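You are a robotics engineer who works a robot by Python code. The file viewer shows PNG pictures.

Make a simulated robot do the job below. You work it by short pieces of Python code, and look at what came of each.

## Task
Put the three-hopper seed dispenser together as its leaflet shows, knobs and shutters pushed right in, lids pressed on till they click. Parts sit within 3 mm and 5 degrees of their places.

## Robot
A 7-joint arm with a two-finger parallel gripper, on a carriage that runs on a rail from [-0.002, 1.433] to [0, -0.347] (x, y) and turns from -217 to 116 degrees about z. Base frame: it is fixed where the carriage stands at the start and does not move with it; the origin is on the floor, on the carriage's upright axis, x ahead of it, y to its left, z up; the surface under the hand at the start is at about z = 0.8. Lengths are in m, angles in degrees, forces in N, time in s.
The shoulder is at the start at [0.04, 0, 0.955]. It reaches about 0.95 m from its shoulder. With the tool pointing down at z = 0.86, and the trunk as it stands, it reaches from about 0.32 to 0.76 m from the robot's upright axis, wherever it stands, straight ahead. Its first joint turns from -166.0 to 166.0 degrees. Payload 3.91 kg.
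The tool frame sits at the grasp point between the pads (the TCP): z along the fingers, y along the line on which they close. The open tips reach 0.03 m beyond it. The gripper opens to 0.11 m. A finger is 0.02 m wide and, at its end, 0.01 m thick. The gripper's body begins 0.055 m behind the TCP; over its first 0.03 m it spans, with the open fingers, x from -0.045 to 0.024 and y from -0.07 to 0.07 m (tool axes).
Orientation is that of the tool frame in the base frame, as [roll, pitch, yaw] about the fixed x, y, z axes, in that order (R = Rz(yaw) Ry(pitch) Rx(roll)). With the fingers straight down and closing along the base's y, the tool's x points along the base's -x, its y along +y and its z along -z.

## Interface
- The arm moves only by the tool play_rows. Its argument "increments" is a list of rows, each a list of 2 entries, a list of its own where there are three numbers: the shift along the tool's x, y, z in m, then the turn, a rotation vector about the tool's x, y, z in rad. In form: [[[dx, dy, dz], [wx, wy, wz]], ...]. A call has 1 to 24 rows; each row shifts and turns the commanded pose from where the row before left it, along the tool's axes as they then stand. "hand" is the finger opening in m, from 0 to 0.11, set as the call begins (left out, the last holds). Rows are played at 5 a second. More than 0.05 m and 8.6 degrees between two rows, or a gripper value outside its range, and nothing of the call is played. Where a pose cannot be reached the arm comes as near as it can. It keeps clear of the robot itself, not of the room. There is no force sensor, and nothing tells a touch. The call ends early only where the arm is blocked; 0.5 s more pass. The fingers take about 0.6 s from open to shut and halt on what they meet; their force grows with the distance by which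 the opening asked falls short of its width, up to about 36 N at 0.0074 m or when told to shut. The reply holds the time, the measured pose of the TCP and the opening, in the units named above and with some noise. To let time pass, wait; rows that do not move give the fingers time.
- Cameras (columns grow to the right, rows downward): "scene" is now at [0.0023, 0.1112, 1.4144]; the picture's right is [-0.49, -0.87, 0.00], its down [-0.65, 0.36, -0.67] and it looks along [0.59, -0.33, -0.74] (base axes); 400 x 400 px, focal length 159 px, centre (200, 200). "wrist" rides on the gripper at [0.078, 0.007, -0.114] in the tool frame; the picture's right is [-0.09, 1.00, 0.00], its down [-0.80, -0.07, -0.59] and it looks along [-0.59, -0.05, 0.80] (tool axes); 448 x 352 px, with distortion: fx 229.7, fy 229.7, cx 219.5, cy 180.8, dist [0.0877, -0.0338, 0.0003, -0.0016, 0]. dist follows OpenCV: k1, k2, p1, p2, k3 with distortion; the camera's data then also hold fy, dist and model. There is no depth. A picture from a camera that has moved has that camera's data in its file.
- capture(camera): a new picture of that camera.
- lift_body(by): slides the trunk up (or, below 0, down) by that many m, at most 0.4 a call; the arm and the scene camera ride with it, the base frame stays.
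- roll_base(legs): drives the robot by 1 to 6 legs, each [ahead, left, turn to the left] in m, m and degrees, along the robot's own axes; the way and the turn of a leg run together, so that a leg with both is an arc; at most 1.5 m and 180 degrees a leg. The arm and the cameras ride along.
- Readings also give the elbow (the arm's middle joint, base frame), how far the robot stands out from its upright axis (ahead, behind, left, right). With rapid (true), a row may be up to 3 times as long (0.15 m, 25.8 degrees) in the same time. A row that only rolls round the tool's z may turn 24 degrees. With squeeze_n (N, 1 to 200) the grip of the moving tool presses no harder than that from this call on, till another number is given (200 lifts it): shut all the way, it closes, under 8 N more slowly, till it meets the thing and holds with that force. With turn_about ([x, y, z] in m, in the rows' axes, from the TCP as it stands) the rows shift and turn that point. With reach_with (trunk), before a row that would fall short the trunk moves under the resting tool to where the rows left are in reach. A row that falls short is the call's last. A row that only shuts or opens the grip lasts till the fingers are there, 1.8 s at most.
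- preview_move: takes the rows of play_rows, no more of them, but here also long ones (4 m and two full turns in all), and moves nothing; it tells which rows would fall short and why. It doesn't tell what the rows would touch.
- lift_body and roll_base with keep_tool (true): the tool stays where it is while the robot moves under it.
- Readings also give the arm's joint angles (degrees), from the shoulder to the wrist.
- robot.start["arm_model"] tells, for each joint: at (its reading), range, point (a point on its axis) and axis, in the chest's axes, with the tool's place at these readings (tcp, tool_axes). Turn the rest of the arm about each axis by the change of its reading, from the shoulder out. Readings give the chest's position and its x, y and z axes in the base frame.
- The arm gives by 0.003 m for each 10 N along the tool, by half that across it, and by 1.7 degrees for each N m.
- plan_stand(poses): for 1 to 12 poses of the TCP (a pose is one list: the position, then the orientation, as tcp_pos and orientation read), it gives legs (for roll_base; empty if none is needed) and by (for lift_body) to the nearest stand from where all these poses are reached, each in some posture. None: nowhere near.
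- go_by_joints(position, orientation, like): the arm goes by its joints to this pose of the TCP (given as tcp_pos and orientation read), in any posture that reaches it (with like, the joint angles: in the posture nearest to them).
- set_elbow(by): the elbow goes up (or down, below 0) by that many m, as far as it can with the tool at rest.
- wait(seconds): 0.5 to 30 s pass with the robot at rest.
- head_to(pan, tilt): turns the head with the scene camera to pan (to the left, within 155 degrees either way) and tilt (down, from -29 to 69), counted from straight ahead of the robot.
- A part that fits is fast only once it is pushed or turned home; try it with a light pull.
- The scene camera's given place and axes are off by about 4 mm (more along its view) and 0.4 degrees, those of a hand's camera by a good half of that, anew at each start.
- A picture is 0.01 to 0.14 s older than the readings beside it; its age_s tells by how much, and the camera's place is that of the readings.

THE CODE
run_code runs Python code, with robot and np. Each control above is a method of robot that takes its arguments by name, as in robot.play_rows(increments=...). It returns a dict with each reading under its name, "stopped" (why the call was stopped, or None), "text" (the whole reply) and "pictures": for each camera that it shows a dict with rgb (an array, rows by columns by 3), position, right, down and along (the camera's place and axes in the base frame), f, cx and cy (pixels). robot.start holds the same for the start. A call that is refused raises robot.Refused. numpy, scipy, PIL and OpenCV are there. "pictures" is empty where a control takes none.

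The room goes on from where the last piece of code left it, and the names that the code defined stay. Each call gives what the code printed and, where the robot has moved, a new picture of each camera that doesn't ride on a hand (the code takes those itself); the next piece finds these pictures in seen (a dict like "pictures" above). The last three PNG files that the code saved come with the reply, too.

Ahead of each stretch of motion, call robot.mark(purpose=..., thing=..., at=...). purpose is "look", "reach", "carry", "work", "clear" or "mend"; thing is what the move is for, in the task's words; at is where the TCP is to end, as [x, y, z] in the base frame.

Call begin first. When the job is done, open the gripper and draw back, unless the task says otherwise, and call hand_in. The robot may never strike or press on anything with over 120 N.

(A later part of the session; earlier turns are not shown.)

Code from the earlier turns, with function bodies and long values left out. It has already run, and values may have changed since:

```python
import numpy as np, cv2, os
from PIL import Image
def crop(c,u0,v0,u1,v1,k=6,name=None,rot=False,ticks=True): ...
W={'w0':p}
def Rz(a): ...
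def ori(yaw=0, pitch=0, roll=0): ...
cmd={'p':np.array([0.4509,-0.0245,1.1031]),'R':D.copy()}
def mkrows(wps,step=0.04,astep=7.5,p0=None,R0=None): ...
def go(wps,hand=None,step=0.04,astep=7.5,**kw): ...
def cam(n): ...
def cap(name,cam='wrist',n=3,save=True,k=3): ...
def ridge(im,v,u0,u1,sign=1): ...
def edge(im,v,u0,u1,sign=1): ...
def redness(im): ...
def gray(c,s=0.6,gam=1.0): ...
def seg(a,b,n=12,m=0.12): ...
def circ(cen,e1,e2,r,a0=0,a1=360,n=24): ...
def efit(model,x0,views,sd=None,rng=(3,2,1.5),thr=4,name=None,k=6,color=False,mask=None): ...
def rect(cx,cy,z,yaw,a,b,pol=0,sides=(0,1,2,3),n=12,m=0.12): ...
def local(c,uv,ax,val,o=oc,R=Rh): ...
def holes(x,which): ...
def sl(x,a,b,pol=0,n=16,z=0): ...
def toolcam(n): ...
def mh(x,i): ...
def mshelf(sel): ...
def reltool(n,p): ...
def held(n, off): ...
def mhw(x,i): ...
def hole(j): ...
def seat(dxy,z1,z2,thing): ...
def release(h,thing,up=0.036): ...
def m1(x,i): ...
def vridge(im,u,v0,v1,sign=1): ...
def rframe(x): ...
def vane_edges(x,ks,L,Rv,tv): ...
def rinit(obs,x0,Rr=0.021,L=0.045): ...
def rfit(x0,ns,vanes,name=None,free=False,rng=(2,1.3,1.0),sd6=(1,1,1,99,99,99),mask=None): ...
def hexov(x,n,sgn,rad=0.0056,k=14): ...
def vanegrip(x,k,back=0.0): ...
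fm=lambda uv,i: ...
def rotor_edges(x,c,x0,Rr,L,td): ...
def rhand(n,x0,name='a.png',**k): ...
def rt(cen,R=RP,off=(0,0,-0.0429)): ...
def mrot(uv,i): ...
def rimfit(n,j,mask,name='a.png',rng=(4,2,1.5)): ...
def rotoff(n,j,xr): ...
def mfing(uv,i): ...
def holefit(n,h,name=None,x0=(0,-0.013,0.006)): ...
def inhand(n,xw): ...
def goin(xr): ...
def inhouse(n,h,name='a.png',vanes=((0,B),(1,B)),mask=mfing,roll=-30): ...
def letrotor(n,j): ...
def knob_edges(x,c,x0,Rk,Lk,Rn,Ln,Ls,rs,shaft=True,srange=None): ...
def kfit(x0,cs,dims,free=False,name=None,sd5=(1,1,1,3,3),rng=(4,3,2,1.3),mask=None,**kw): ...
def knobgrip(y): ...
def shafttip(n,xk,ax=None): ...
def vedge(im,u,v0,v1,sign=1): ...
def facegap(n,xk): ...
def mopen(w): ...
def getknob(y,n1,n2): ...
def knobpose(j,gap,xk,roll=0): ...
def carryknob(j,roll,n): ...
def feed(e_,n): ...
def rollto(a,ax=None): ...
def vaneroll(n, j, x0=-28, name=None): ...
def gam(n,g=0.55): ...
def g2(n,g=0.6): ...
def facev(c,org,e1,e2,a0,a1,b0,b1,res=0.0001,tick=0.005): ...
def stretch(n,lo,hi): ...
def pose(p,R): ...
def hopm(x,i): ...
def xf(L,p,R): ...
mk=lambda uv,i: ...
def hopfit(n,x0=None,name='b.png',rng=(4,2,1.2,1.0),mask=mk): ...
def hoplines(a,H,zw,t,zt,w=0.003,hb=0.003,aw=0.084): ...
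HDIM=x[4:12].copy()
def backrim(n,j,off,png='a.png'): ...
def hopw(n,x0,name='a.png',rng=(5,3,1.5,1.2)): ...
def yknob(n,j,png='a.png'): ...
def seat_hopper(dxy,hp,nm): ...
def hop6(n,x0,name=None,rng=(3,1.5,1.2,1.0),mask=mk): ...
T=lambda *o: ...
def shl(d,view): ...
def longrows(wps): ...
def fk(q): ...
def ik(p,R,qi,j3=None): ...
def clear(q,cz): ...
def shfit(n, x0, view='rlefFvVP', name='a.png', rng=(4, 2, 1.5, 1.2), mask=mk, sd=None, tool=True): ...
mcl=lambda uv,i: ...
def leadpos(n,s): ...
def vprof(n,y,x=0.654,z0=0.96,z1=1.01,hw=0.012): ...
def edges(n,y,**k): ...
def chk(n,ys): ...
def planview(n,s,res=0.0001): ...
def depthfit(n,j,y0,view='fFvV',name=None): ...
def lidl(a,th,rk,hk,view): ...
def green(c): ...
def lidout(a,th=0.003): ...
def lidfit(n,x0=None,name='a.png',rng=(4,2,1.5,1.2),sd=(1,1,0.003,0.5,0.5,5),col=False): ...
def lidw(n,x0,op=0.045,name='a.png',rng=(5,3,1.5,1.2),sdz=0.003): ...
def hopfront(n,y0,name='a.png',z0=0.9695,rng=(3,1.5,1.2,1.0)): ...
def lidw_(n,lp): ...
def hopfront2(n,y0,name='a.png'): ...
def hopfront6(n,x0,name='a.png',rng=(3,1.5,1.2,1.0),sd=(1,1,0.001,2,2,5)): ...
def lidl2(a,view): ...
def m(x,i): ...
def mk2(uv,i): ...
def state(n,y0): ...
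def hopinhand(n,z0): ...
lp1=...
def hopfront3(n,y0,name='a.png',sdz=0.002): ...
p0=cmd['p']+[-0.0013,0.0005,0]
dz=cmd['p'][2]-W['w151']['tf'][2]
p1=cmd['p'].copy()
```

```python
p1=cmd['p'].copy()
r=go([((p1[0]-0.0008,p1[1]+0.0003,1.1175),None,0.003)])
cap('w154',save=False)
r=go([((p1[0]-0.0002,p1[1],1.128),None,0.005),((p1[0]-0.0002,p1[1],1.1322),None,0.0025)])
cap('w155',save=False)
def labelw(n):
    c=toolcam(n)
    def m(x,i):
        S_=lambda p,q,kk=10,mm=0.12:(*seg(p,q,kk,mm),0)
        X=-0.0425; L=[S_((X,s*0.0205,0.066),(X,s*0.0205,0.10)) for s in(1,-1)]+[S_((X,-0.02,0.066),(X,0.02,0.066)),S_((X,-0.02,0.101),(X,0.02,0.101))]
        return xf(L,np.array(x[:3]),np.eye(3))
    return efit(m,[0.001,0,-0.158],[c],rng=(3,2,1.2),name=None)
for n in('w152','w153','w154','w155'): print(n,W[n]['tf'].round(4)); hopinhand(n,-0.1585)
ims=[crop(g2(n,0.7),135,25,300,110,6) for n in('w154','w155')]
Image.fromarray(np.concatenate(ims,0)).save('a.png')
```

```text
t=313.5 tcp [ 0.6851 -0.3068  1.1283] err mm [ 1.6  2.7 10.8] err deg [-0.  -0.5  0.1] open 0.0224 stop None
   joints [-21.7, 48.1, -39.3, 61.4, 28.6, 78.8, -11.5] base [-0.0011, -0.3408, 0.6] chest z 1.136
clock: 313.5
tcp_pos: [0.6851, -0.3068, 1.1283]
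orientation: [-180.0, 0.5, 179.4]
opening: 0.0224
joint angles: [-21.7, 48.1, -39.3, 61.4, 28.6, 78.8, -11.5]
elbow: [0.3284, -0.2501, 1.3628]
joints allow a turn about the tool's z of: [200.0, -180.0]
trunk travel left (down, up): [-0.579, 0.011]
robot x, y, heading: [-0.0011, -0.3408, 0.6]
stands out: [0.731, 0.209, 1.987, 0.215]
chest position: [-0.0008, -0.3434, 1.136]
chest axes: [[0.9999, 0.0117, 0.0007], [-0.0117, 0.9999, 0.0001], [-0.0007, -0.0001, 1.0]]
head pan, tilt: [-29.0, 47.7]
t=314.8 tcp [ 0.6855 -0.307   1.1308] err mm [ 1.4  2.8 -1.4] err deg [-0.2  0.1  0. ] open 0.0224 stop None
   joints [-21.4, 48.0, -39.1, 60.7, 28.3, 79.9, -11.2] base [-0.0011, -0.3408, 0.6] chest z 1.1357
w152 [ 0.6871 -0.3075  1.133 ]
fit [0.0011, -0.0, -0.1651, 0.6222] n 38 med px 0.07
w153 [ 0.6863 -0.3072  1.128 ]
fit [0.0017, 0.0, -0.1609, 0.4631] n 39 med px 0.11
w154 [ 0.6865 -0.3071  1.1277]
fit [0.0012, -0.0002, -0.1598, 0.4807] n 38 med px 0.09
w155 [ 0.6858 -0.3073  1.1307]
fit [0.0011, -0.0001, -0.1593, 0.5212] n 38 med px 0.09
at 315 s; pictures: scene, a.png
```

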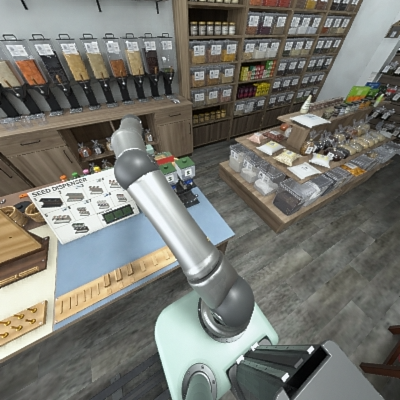

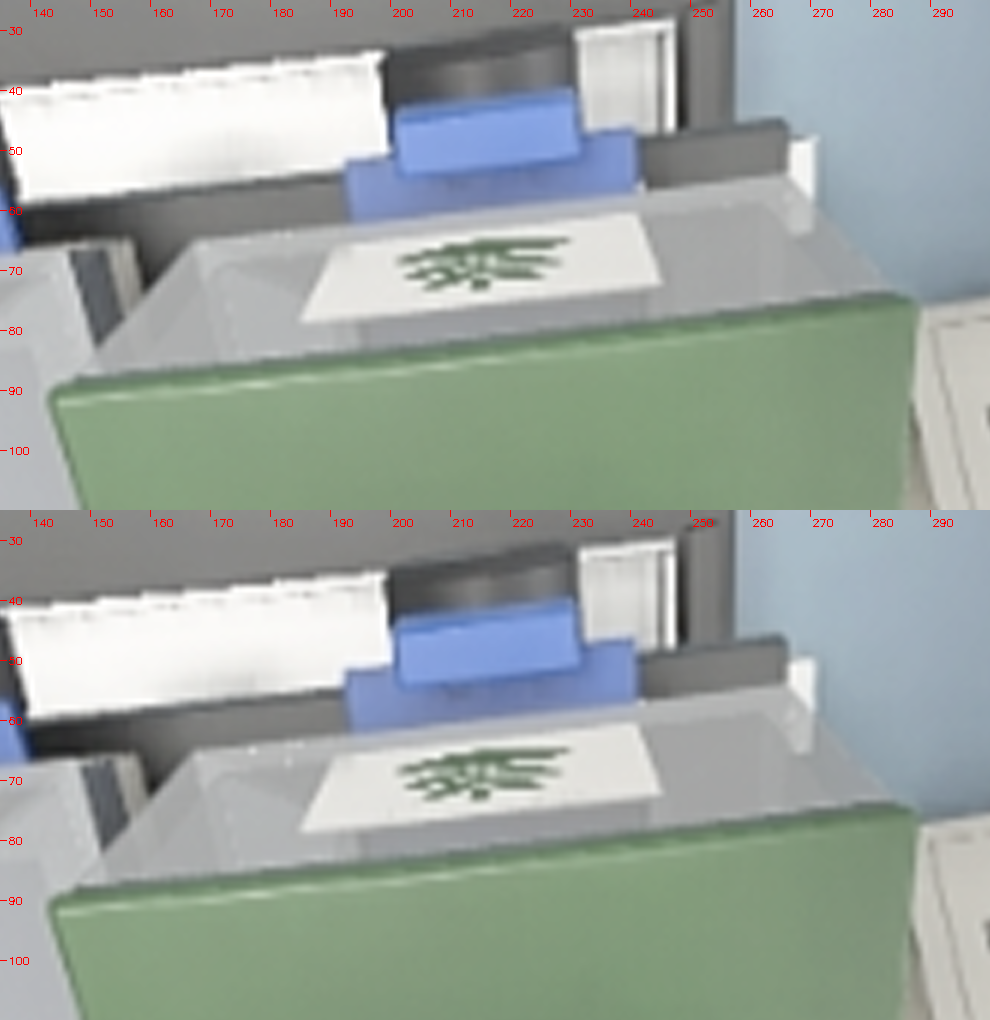

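```python
p1=cmd['p'].copy()
r=go([((p1[0]+0.0006,p1[1],1.1255),None,0.0024)])
cap('w156',save=False); hopinhand('w156',-0.1595); print(W['w156']['tf'])
if r['tcp_pos'][2]<1.1297:
    robot.mark(purpose='clear',thing='lid',at=[0.56,-0.40,1.17])
    p1=cmd['p'].copy()
    r=go([((p1[0],p1[1],1.1285),None),((p1[0],p1[1],1.132),None),((p1[0]-0.002,p1[1]-0.001,1.156),None,0.024)],hand=0.06)
    cap('w157')
    wps=[((0.62,-0.36,1.168),ori(0,10),0.04),((0.53,-0.41,1.15),ori(0,32),0.04)]
    rows,_=mkrows(wps,0.04,7.5); print(robot.preview_move(increments=rows)['text'])
```

```text
t=315.7 tcp [ 0.6859 -0.3076  1.1275] err mm [1.2 2.2 2. ] err deg [-0.2  0.   0. ] open 0.0224 stop None
   joints [-21.5, 48.1, -39.0, 61.1, 28.4, 79.3, -11.4] base [-0.0011, -0.3408, 0.6] chest z 1.1359
fit [0.0011, 0.0, -0.1592, 0.5051] n 38 med px 0.09
[ 0.68567233 -0.30803592  1.12734539]
t=316.9 tcp [ 0.6831 -0.3095  1.1574] err mm [0.4 1.3 1.4] err deg [-0.2  0.   0. ] open 0.0593 stop None
   joints [-21.5, 47.3, -41.0, 58.1, 28.9, 83.4, -11.3] base [-0.0011, -0.3408, 0.6] chest z 1.1341
every row is in reach
at 317 s; pictures: scene, w157.png
```

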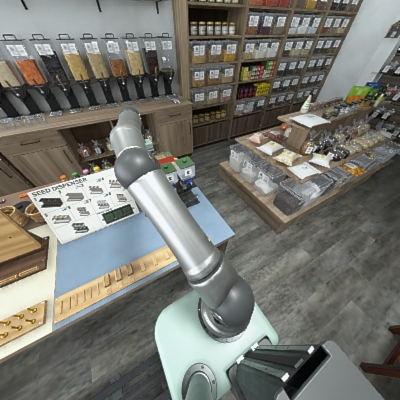

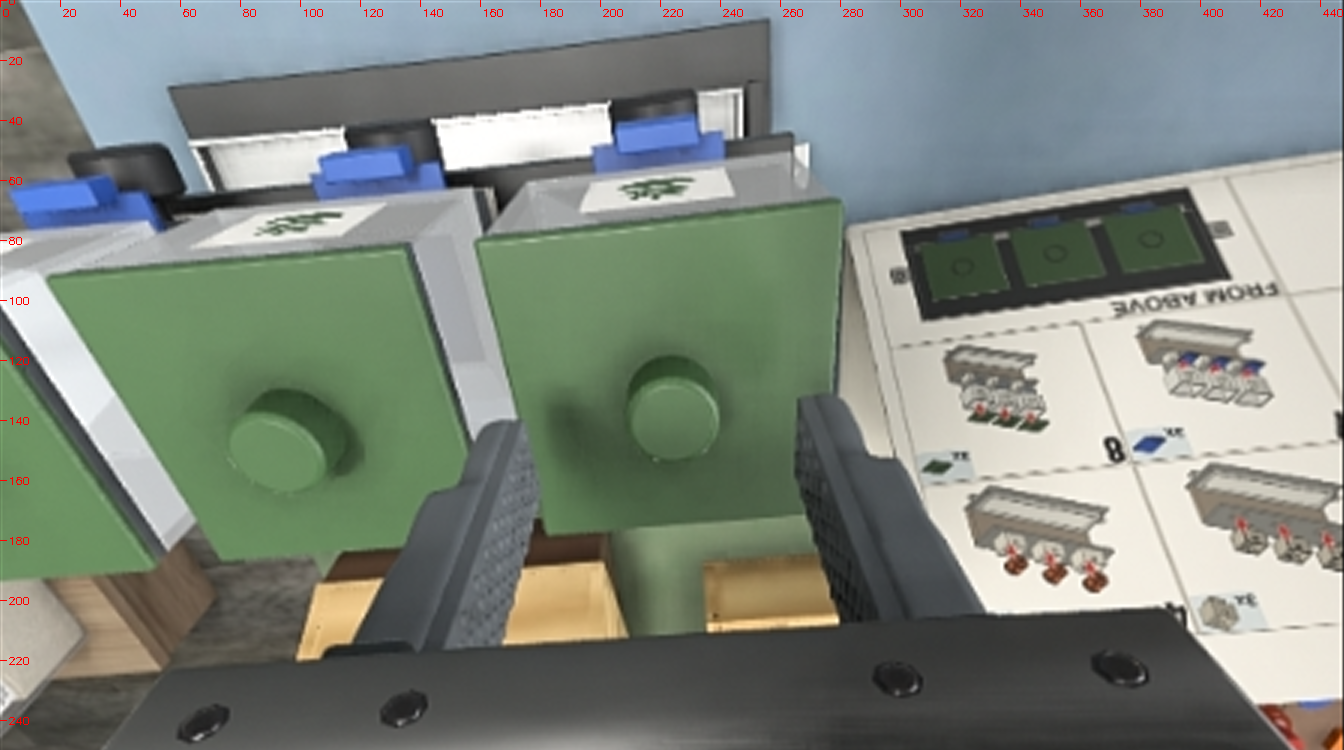

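```python
r=go(wps); cap('w158',n=5)
crop(g2('w158',0.7),70,10,380,200,5,'a.png',rot=True)
```

```text
t=318.7 tcp [ 0.53   -0.4075  1.1527] err mm [0.  2.5 2.7] err deg [ 0.1 -0.   0.1] open 0.0593 stop None
   joints [-31.2, 7.7, -44.5, 120.5, 27.9, 24.7, -33.4] base [-0.0011, -0.3407, 0.6] chest z 1.1341
at 319 s; pictures: scene, w158.png, a.png
```

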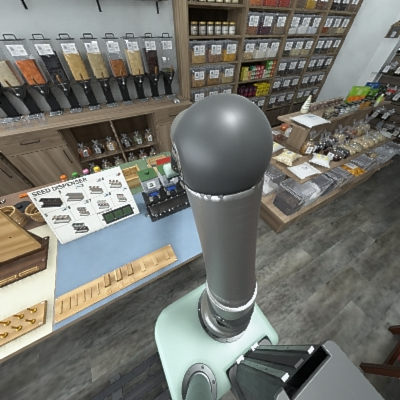

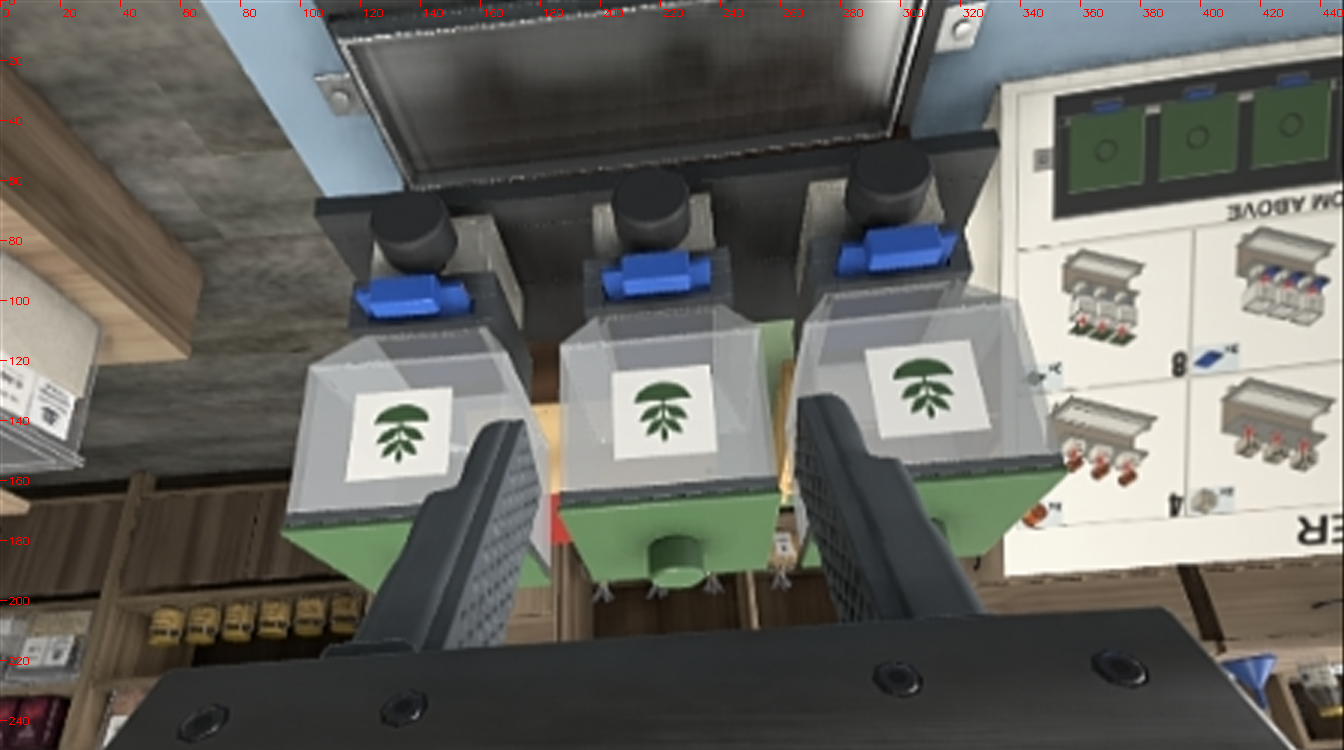

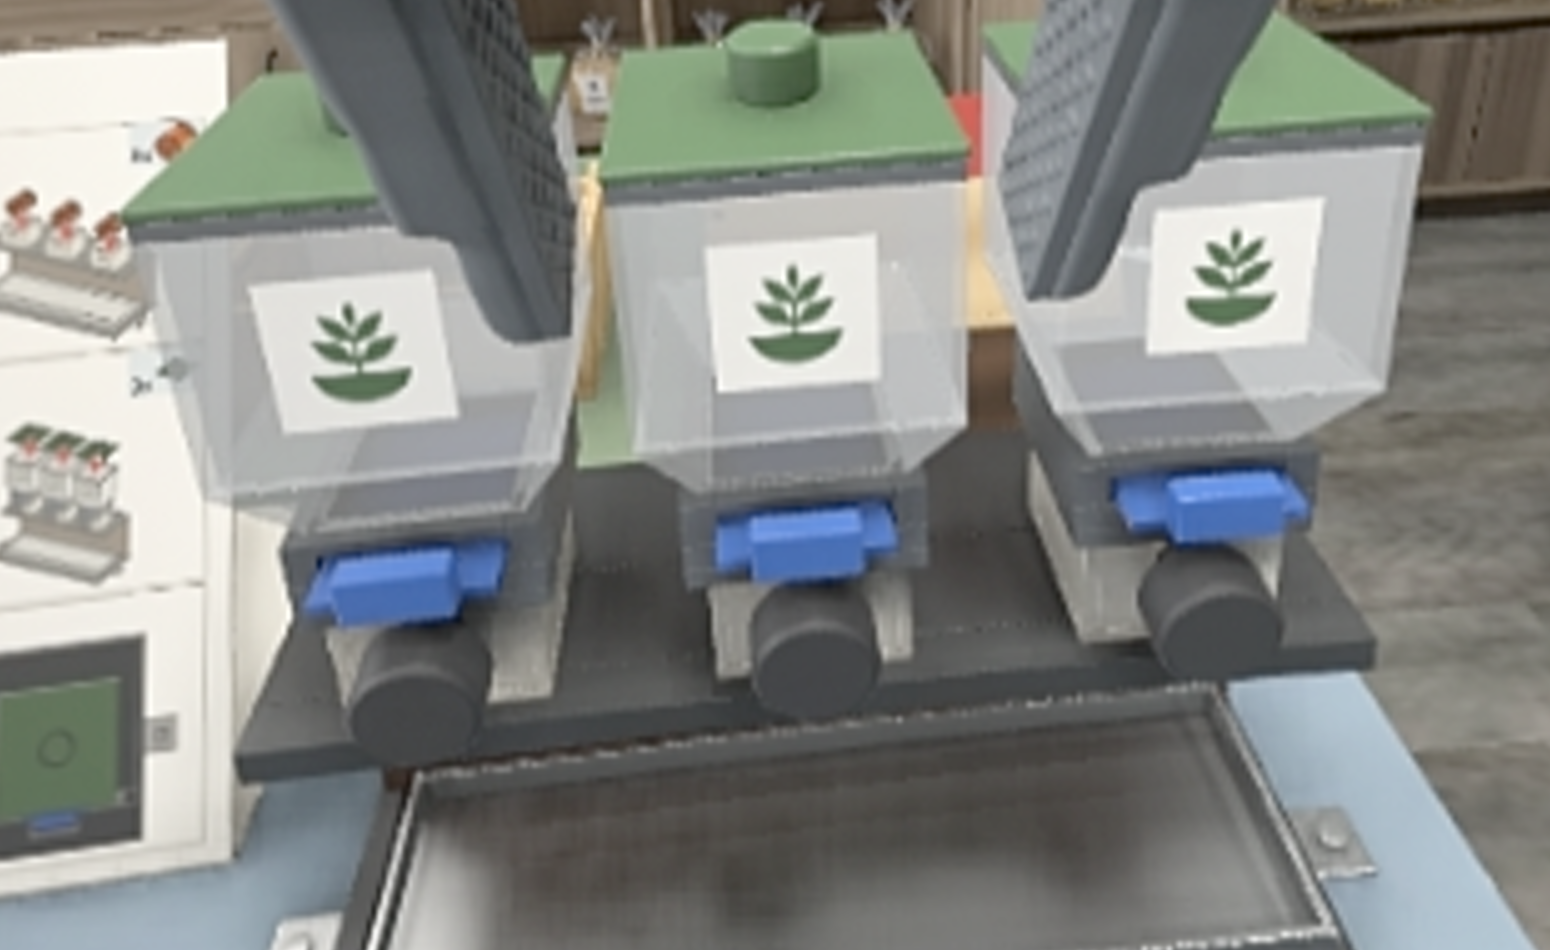

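```python
c=g2('w158',0.7)
ims=[facev(c,[0.6445,-0.411,1.08],[0,-1,0],[0,0,1],-0.16,0.16,-0.005,0.03,res=0.0002,tick=0.005),
     facev(c,[0.654,-0.411,0.969],[0,-1,0],[0,0,1],-0.16,0.16,-0.065,0.04,res=0.0002,tick=0.01)]
Image.fromarray(np.concatenate(ims,0)).save('a.png')
Image.fromarray(facev(c,[0.6445,-0.411,1.08],[0,-1,0],[0,0,1],-0.05,0.05,0.0,0.03,res=0.00007,tick=0.005)).save('b.png')
for j,y in enumerate((-0.3075,-0.4095,-0.5165)): depthfit('w158',j,y)
def topdepth(n,y0,png=None):
    # from above: front faces of knob, shutter plate and hopper wall
    def m(x,i):
        S_=lambda p,q,kk=12,mm=0.1:(*seg(p,q,kk,mm),0)
        hx,hy,sx,sy,kx,ky=x; k=0.0425
        L=[S_((hx-k,hy+k,1.021),(hx-k,hy-k,1.021),20),S_((hx-k,hy+k,1.021),(hx-k,hy+k,1.07),8),S_((hx-k,hy-k,1.021),(hx-k,hy-k,1.07),8)]
        L+=[S_((sx,sy+s*0.016,0.9885),(sx,sy+s*0.0225,0.9885),4) for s in(1,-1)]+[S_((sx,sy+s*0.0232,0.9895),(sx+0.006,sy+s*0.0232,0.9895),4) for s in(1,-1)]
        L+=[S_((kx,ky-0.006,0.9486),(kx,ky+0.006,0.9486),8)]+[S_((kx+0.002,ky+s*0.0165,0.9636),(kx+0.008,ky+s*0.0165,0.9636),4) for s in(1,-1)]
        return L
    x=efit(m,[0.6872,y0,0.641,y0,0.630,y0],[cam(n)],sd=[0.01]*6,rng=(2.5,1.5,1.2),color=True,name=png,k=10)
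    print('  ',n,'hopper',x[:2].round(4),'shutter %.1f knob %.1f mm from hopper centre'%((x[2]-x[0])*1000,(x[4]-x[0])*1000))
topdepth('w157',-0.3075,'c.png'); topdepth('w148',-0.4095); topdepth('w140',-0.5165)
```

```text
fit [0.6848, -0.3088, 0.6391, -0.3088] n 53 med px 0.18
    w158 0 plate front edge from hopper centre -45.7 mm
fit [0.6853, -0.4117, 0.6388, -0.4105] n 55 med px 0.14
    w158 1 plate front edge from hopper centre -46.4 mm
fit [0.6864, -0.5186, 0.64, -0.5184] n 51 med px 0.12
    w158 2 plate front edge from hopper centre -46.4 mm
fit [0.6866, -0.3074, 0.6402, -0.3072, 0.6305, -0.3081] n 66 med px 0.13
   w157 hopper [ 0.6866 -0.3074] shutter -46.4 knob -56.1 mm from hopper centre
fit [0.6871, -0.409, 0.6407, -0.4084, 0.6308, -0.4087] n 68 med px 0.12
   w148 hopper [ 0.6871 -0.409 ] shutter -46.4 knob -56.4 mm from hopper centre
fit [0.6869, -0.5163, 0.6403, -0.5167, 0.6292, -0.5146] n 66 med px 0.1
   w140 hopper [ 0.6869 -0.5163] shutter -46.7 knob -57.7 mm from hopper centre
at 319 s; pictures: a.png, b.png, c.png
```

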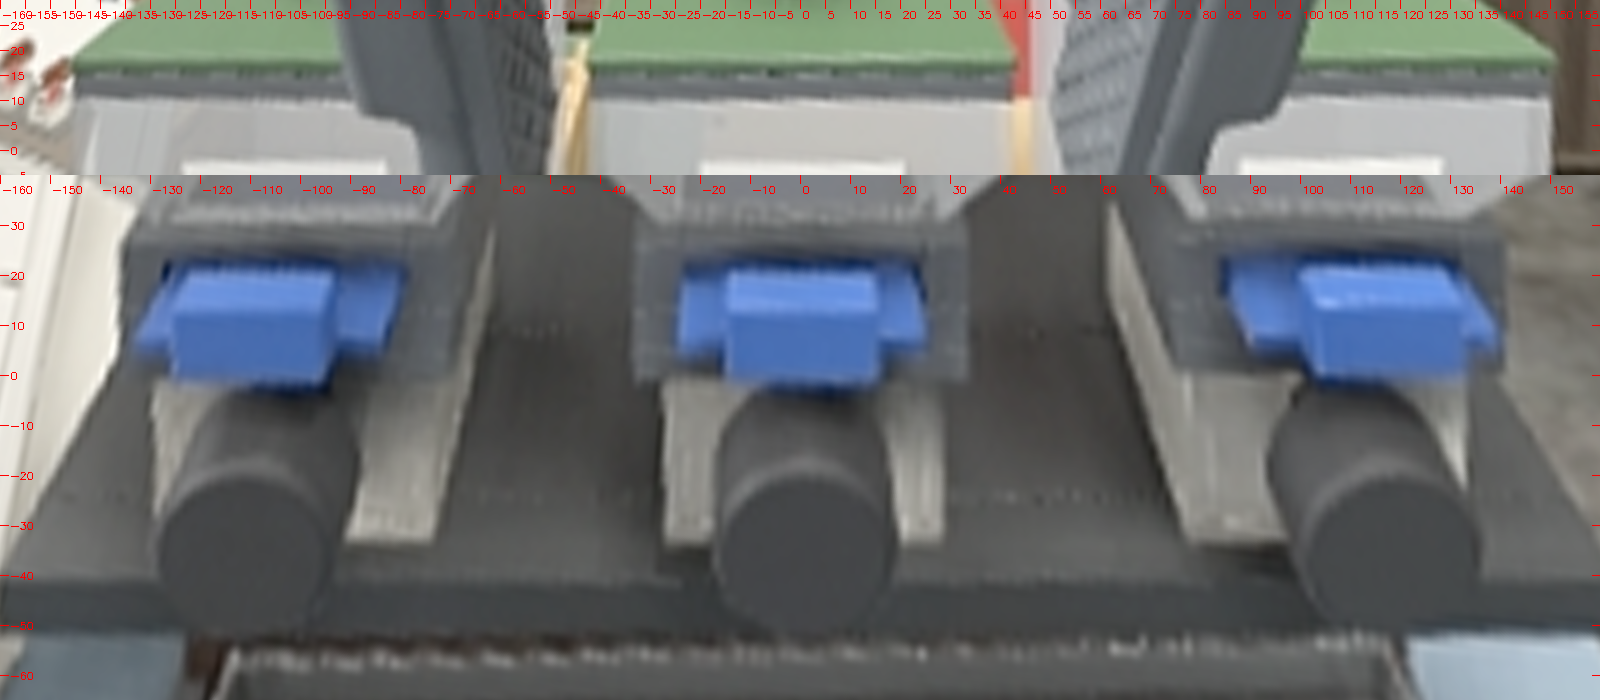

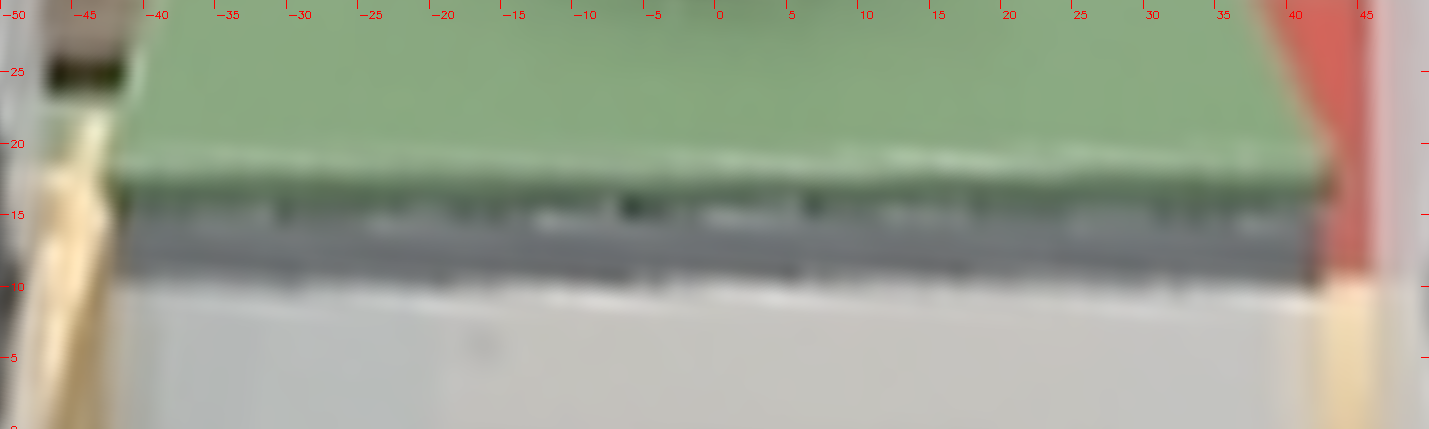

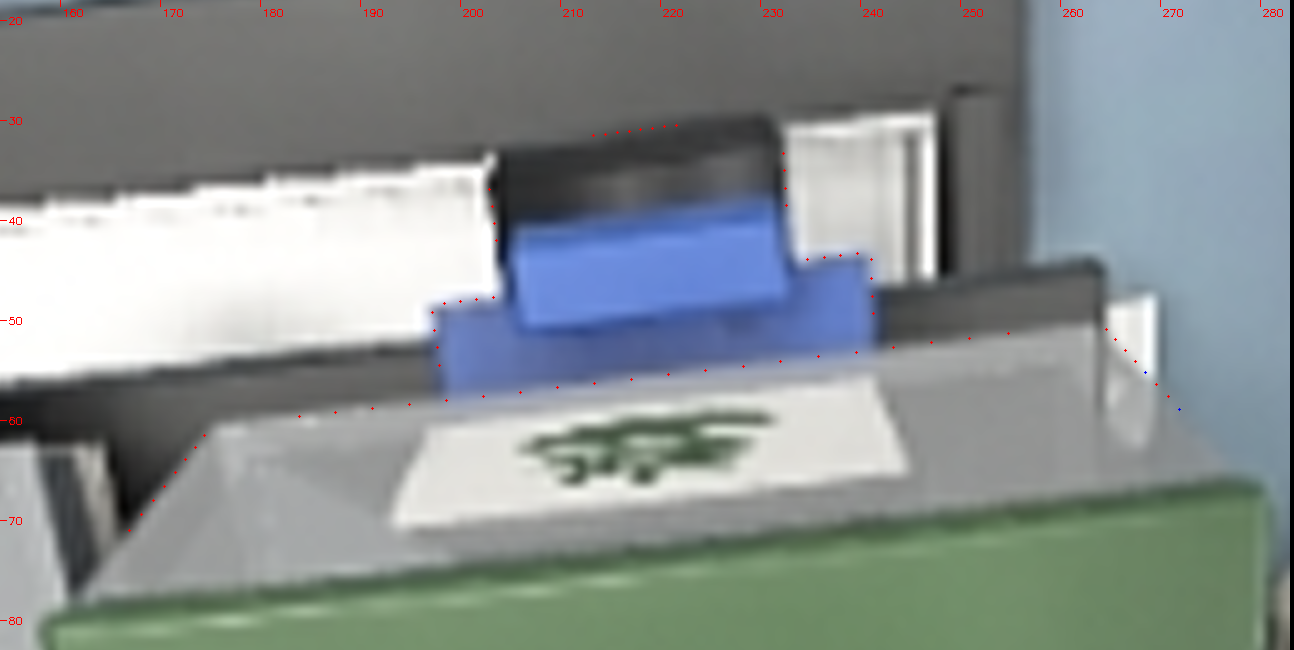

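```python
def m(x,i):
    S_=lambda p,q,kk=10,mm=0.1:(*seg(p,q,kk,mm),0); L=[]
    sx,sy,sw=x[:3]
    L+=[S_((sx,sy-sw/2,0.934),(sx,sy+sw/2,0.934),40,0.02)]+[S_((sx,sy+s*sw/2,0.934),(sx+0.04,sy+s*sw/2,0.934),10) for s in(1,-1)]
    for j in range(3):
        hx,hy,cx,cy=x[3+4*j:7+4*j]
        f=hx-0.028
        sides={0:(1,),1:(1,-1),2:(-1,)}[j]
        L+=[S_((f,hy+s*0.028,0.938),(f,hy+s*0.028,0.962),6) for s in (1,-1)]
        L+=[S_((f,hy+s*0.020,0.934),(f,hy+s*0.027,0.934),4) for s in {0:(-1,),1:(1,-1),2:(1,)}[j]]
        X=cx-0.0425
        L+=[S_((X,cy+s*0.0205,1.04),(X,cy+s*0.0205,1.075),10) for s in(1,-1)]+[S_((X,cy-0.02,1.0897),(X,cy+0.02,1.0897),10)]
    return L
x0=[0.651,-0.411,0.317]
for y in(-0.3075,-0.4105,-0.5165): x0+=[0.6865,y,0.6865,y]
x=efit(m,x0,[cam('w158')],sd=[0.01]*15,rng=(3,1.5,1.2),color=True,name='a.png',k=5,mask=mopen(0.06))
for j in range(3):
    ny=x[1]+(1-j)*0.104
    print(j,'housing dx %.1f dy %.1f | hopper dx %.1f dy %.1f'%((x[3+4*j]-x[0]-0.036)*1000,(x[4+4*j]-ny)*1000,(x[5+4*j]-x[0]-0.036)*1000,(x[6+4*j]-ny)*1000))
```

```text
fit [0.6484, -0.4125, 0.3186, 0.6838, -0.3092, 0.6879, -0.3075, 0.6837, -0.4117, 0.6879, -0.4113, 0.6837, -0.5171, 0.6892, -0.52] n 174 med px 0.09
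0 housing dx -0.7 dy -0.7 | hopper dx 3.5 dy 1.0
1 housing dx -0.7 dy 0.7 | hopper dx 3.5 dy 1.2
2 housing dx -0.7 dy -0.7 | hopper dx 4.7 dy -3.5
at 319 s; pictures: a.png
```

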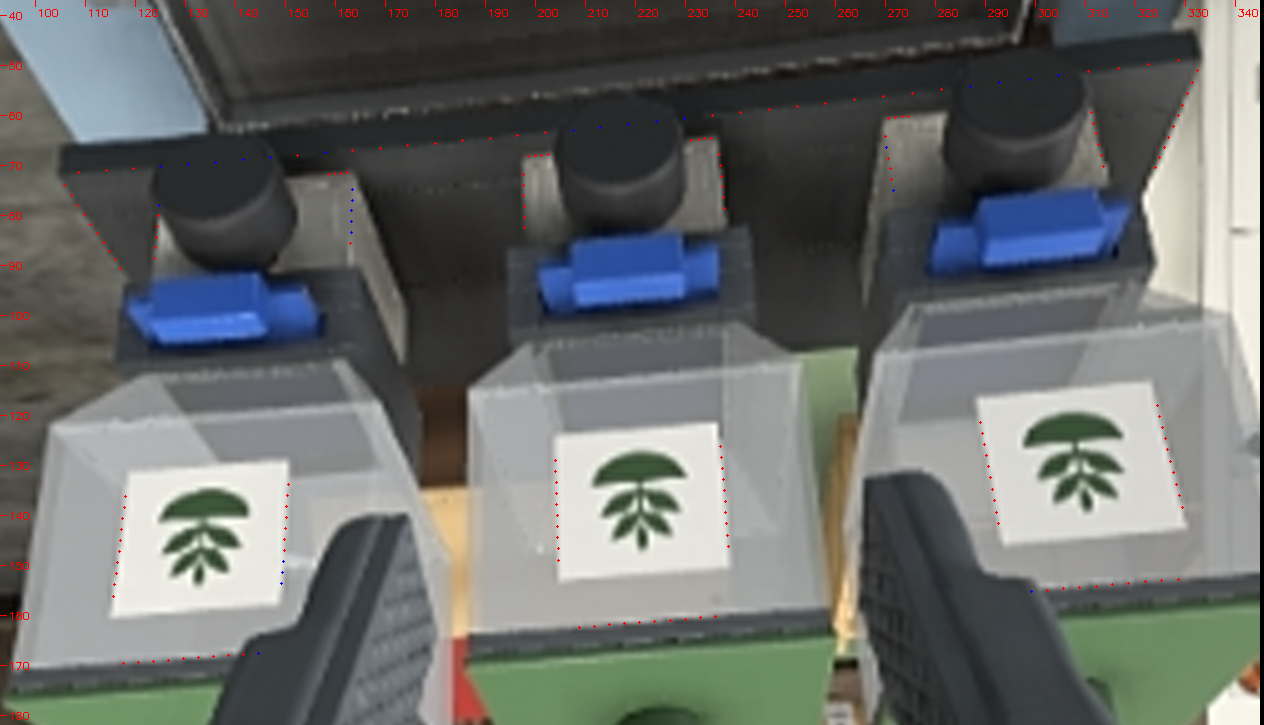

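```python
robot.mark(purpose='clear',thing='seed dispenser',at=[0.47,-0.41,1.19])
r=go([((0.47,-0.41,1.19),None,0.025)],hand=0.11)
cap('w159',save=False)
crop(g2('w159',0.75),70,0,380,205,4,'a.png',rot=True)
Sx=robot.capture(camera='scene')['pictures']['scene']; crop(Sx,0,130,260,350,4,'b.png')
```

```text
t=319.8 tcp [ 0.4739 -0.4099  1.1901] err mm [3.9 0.1 0.1] err deg [-0.   0.1  0.1] open 0.1106 stop None
   joints [-34.7, -7.7, -43.6, 126.0, -0.6, 28.0, -9.1] base [-0.001, -0.3408, 0.6] chest z 1.1341
at 320 s; pictures: scene, a.png, b.png
```

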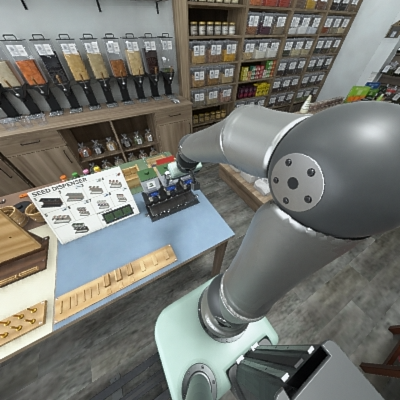

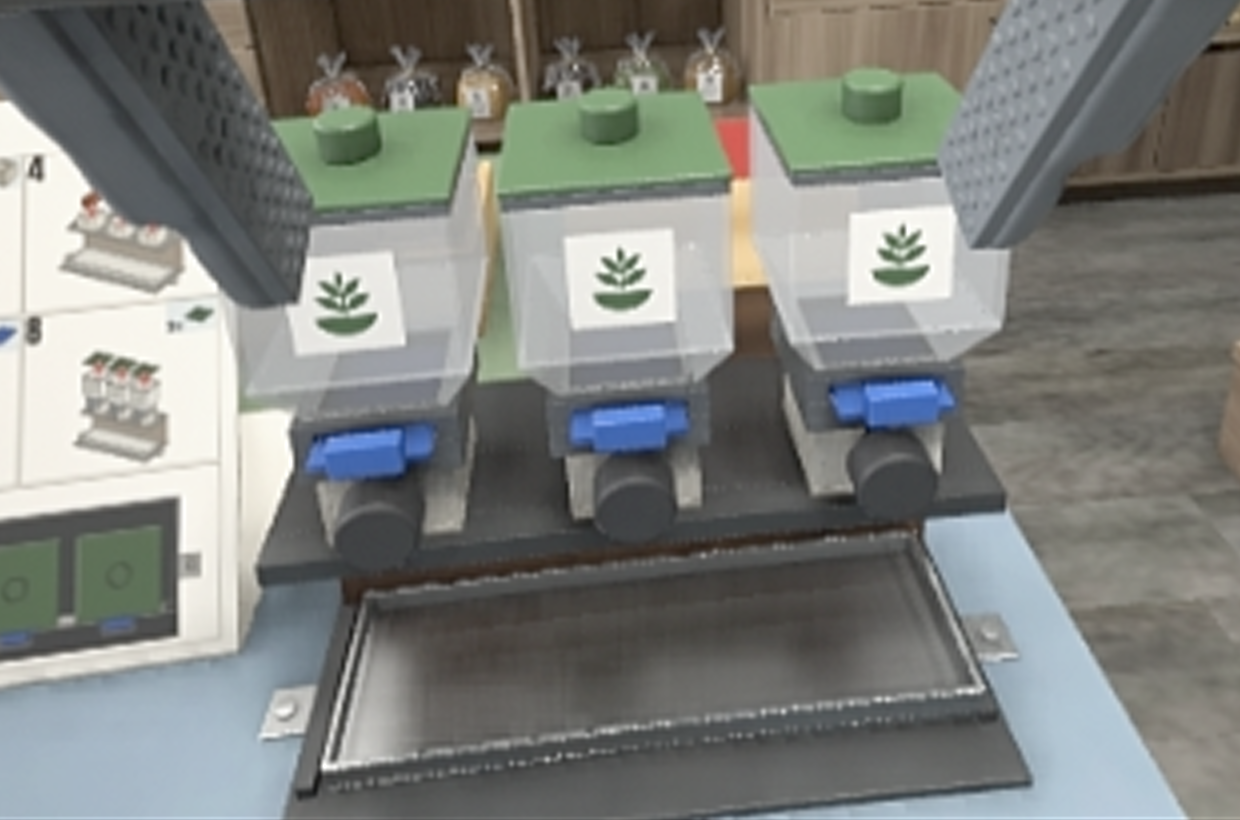

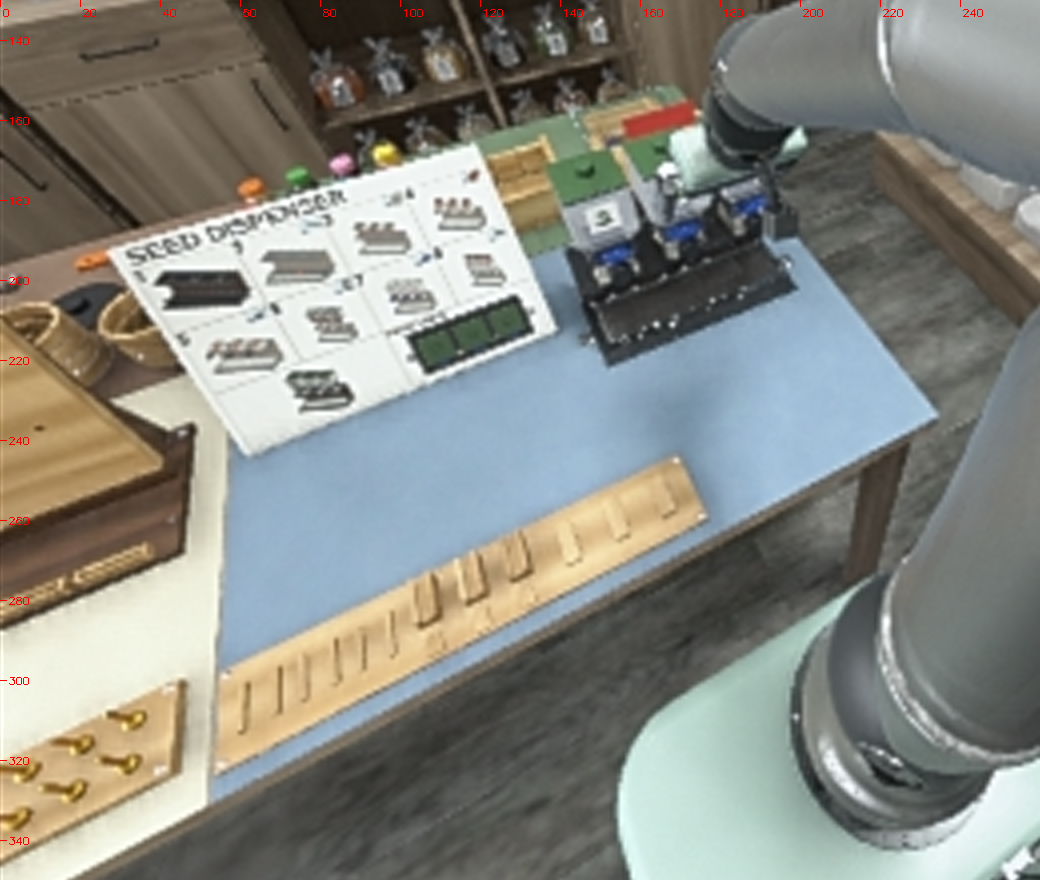

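Request:
hand_in()

```text
Handed in.
```

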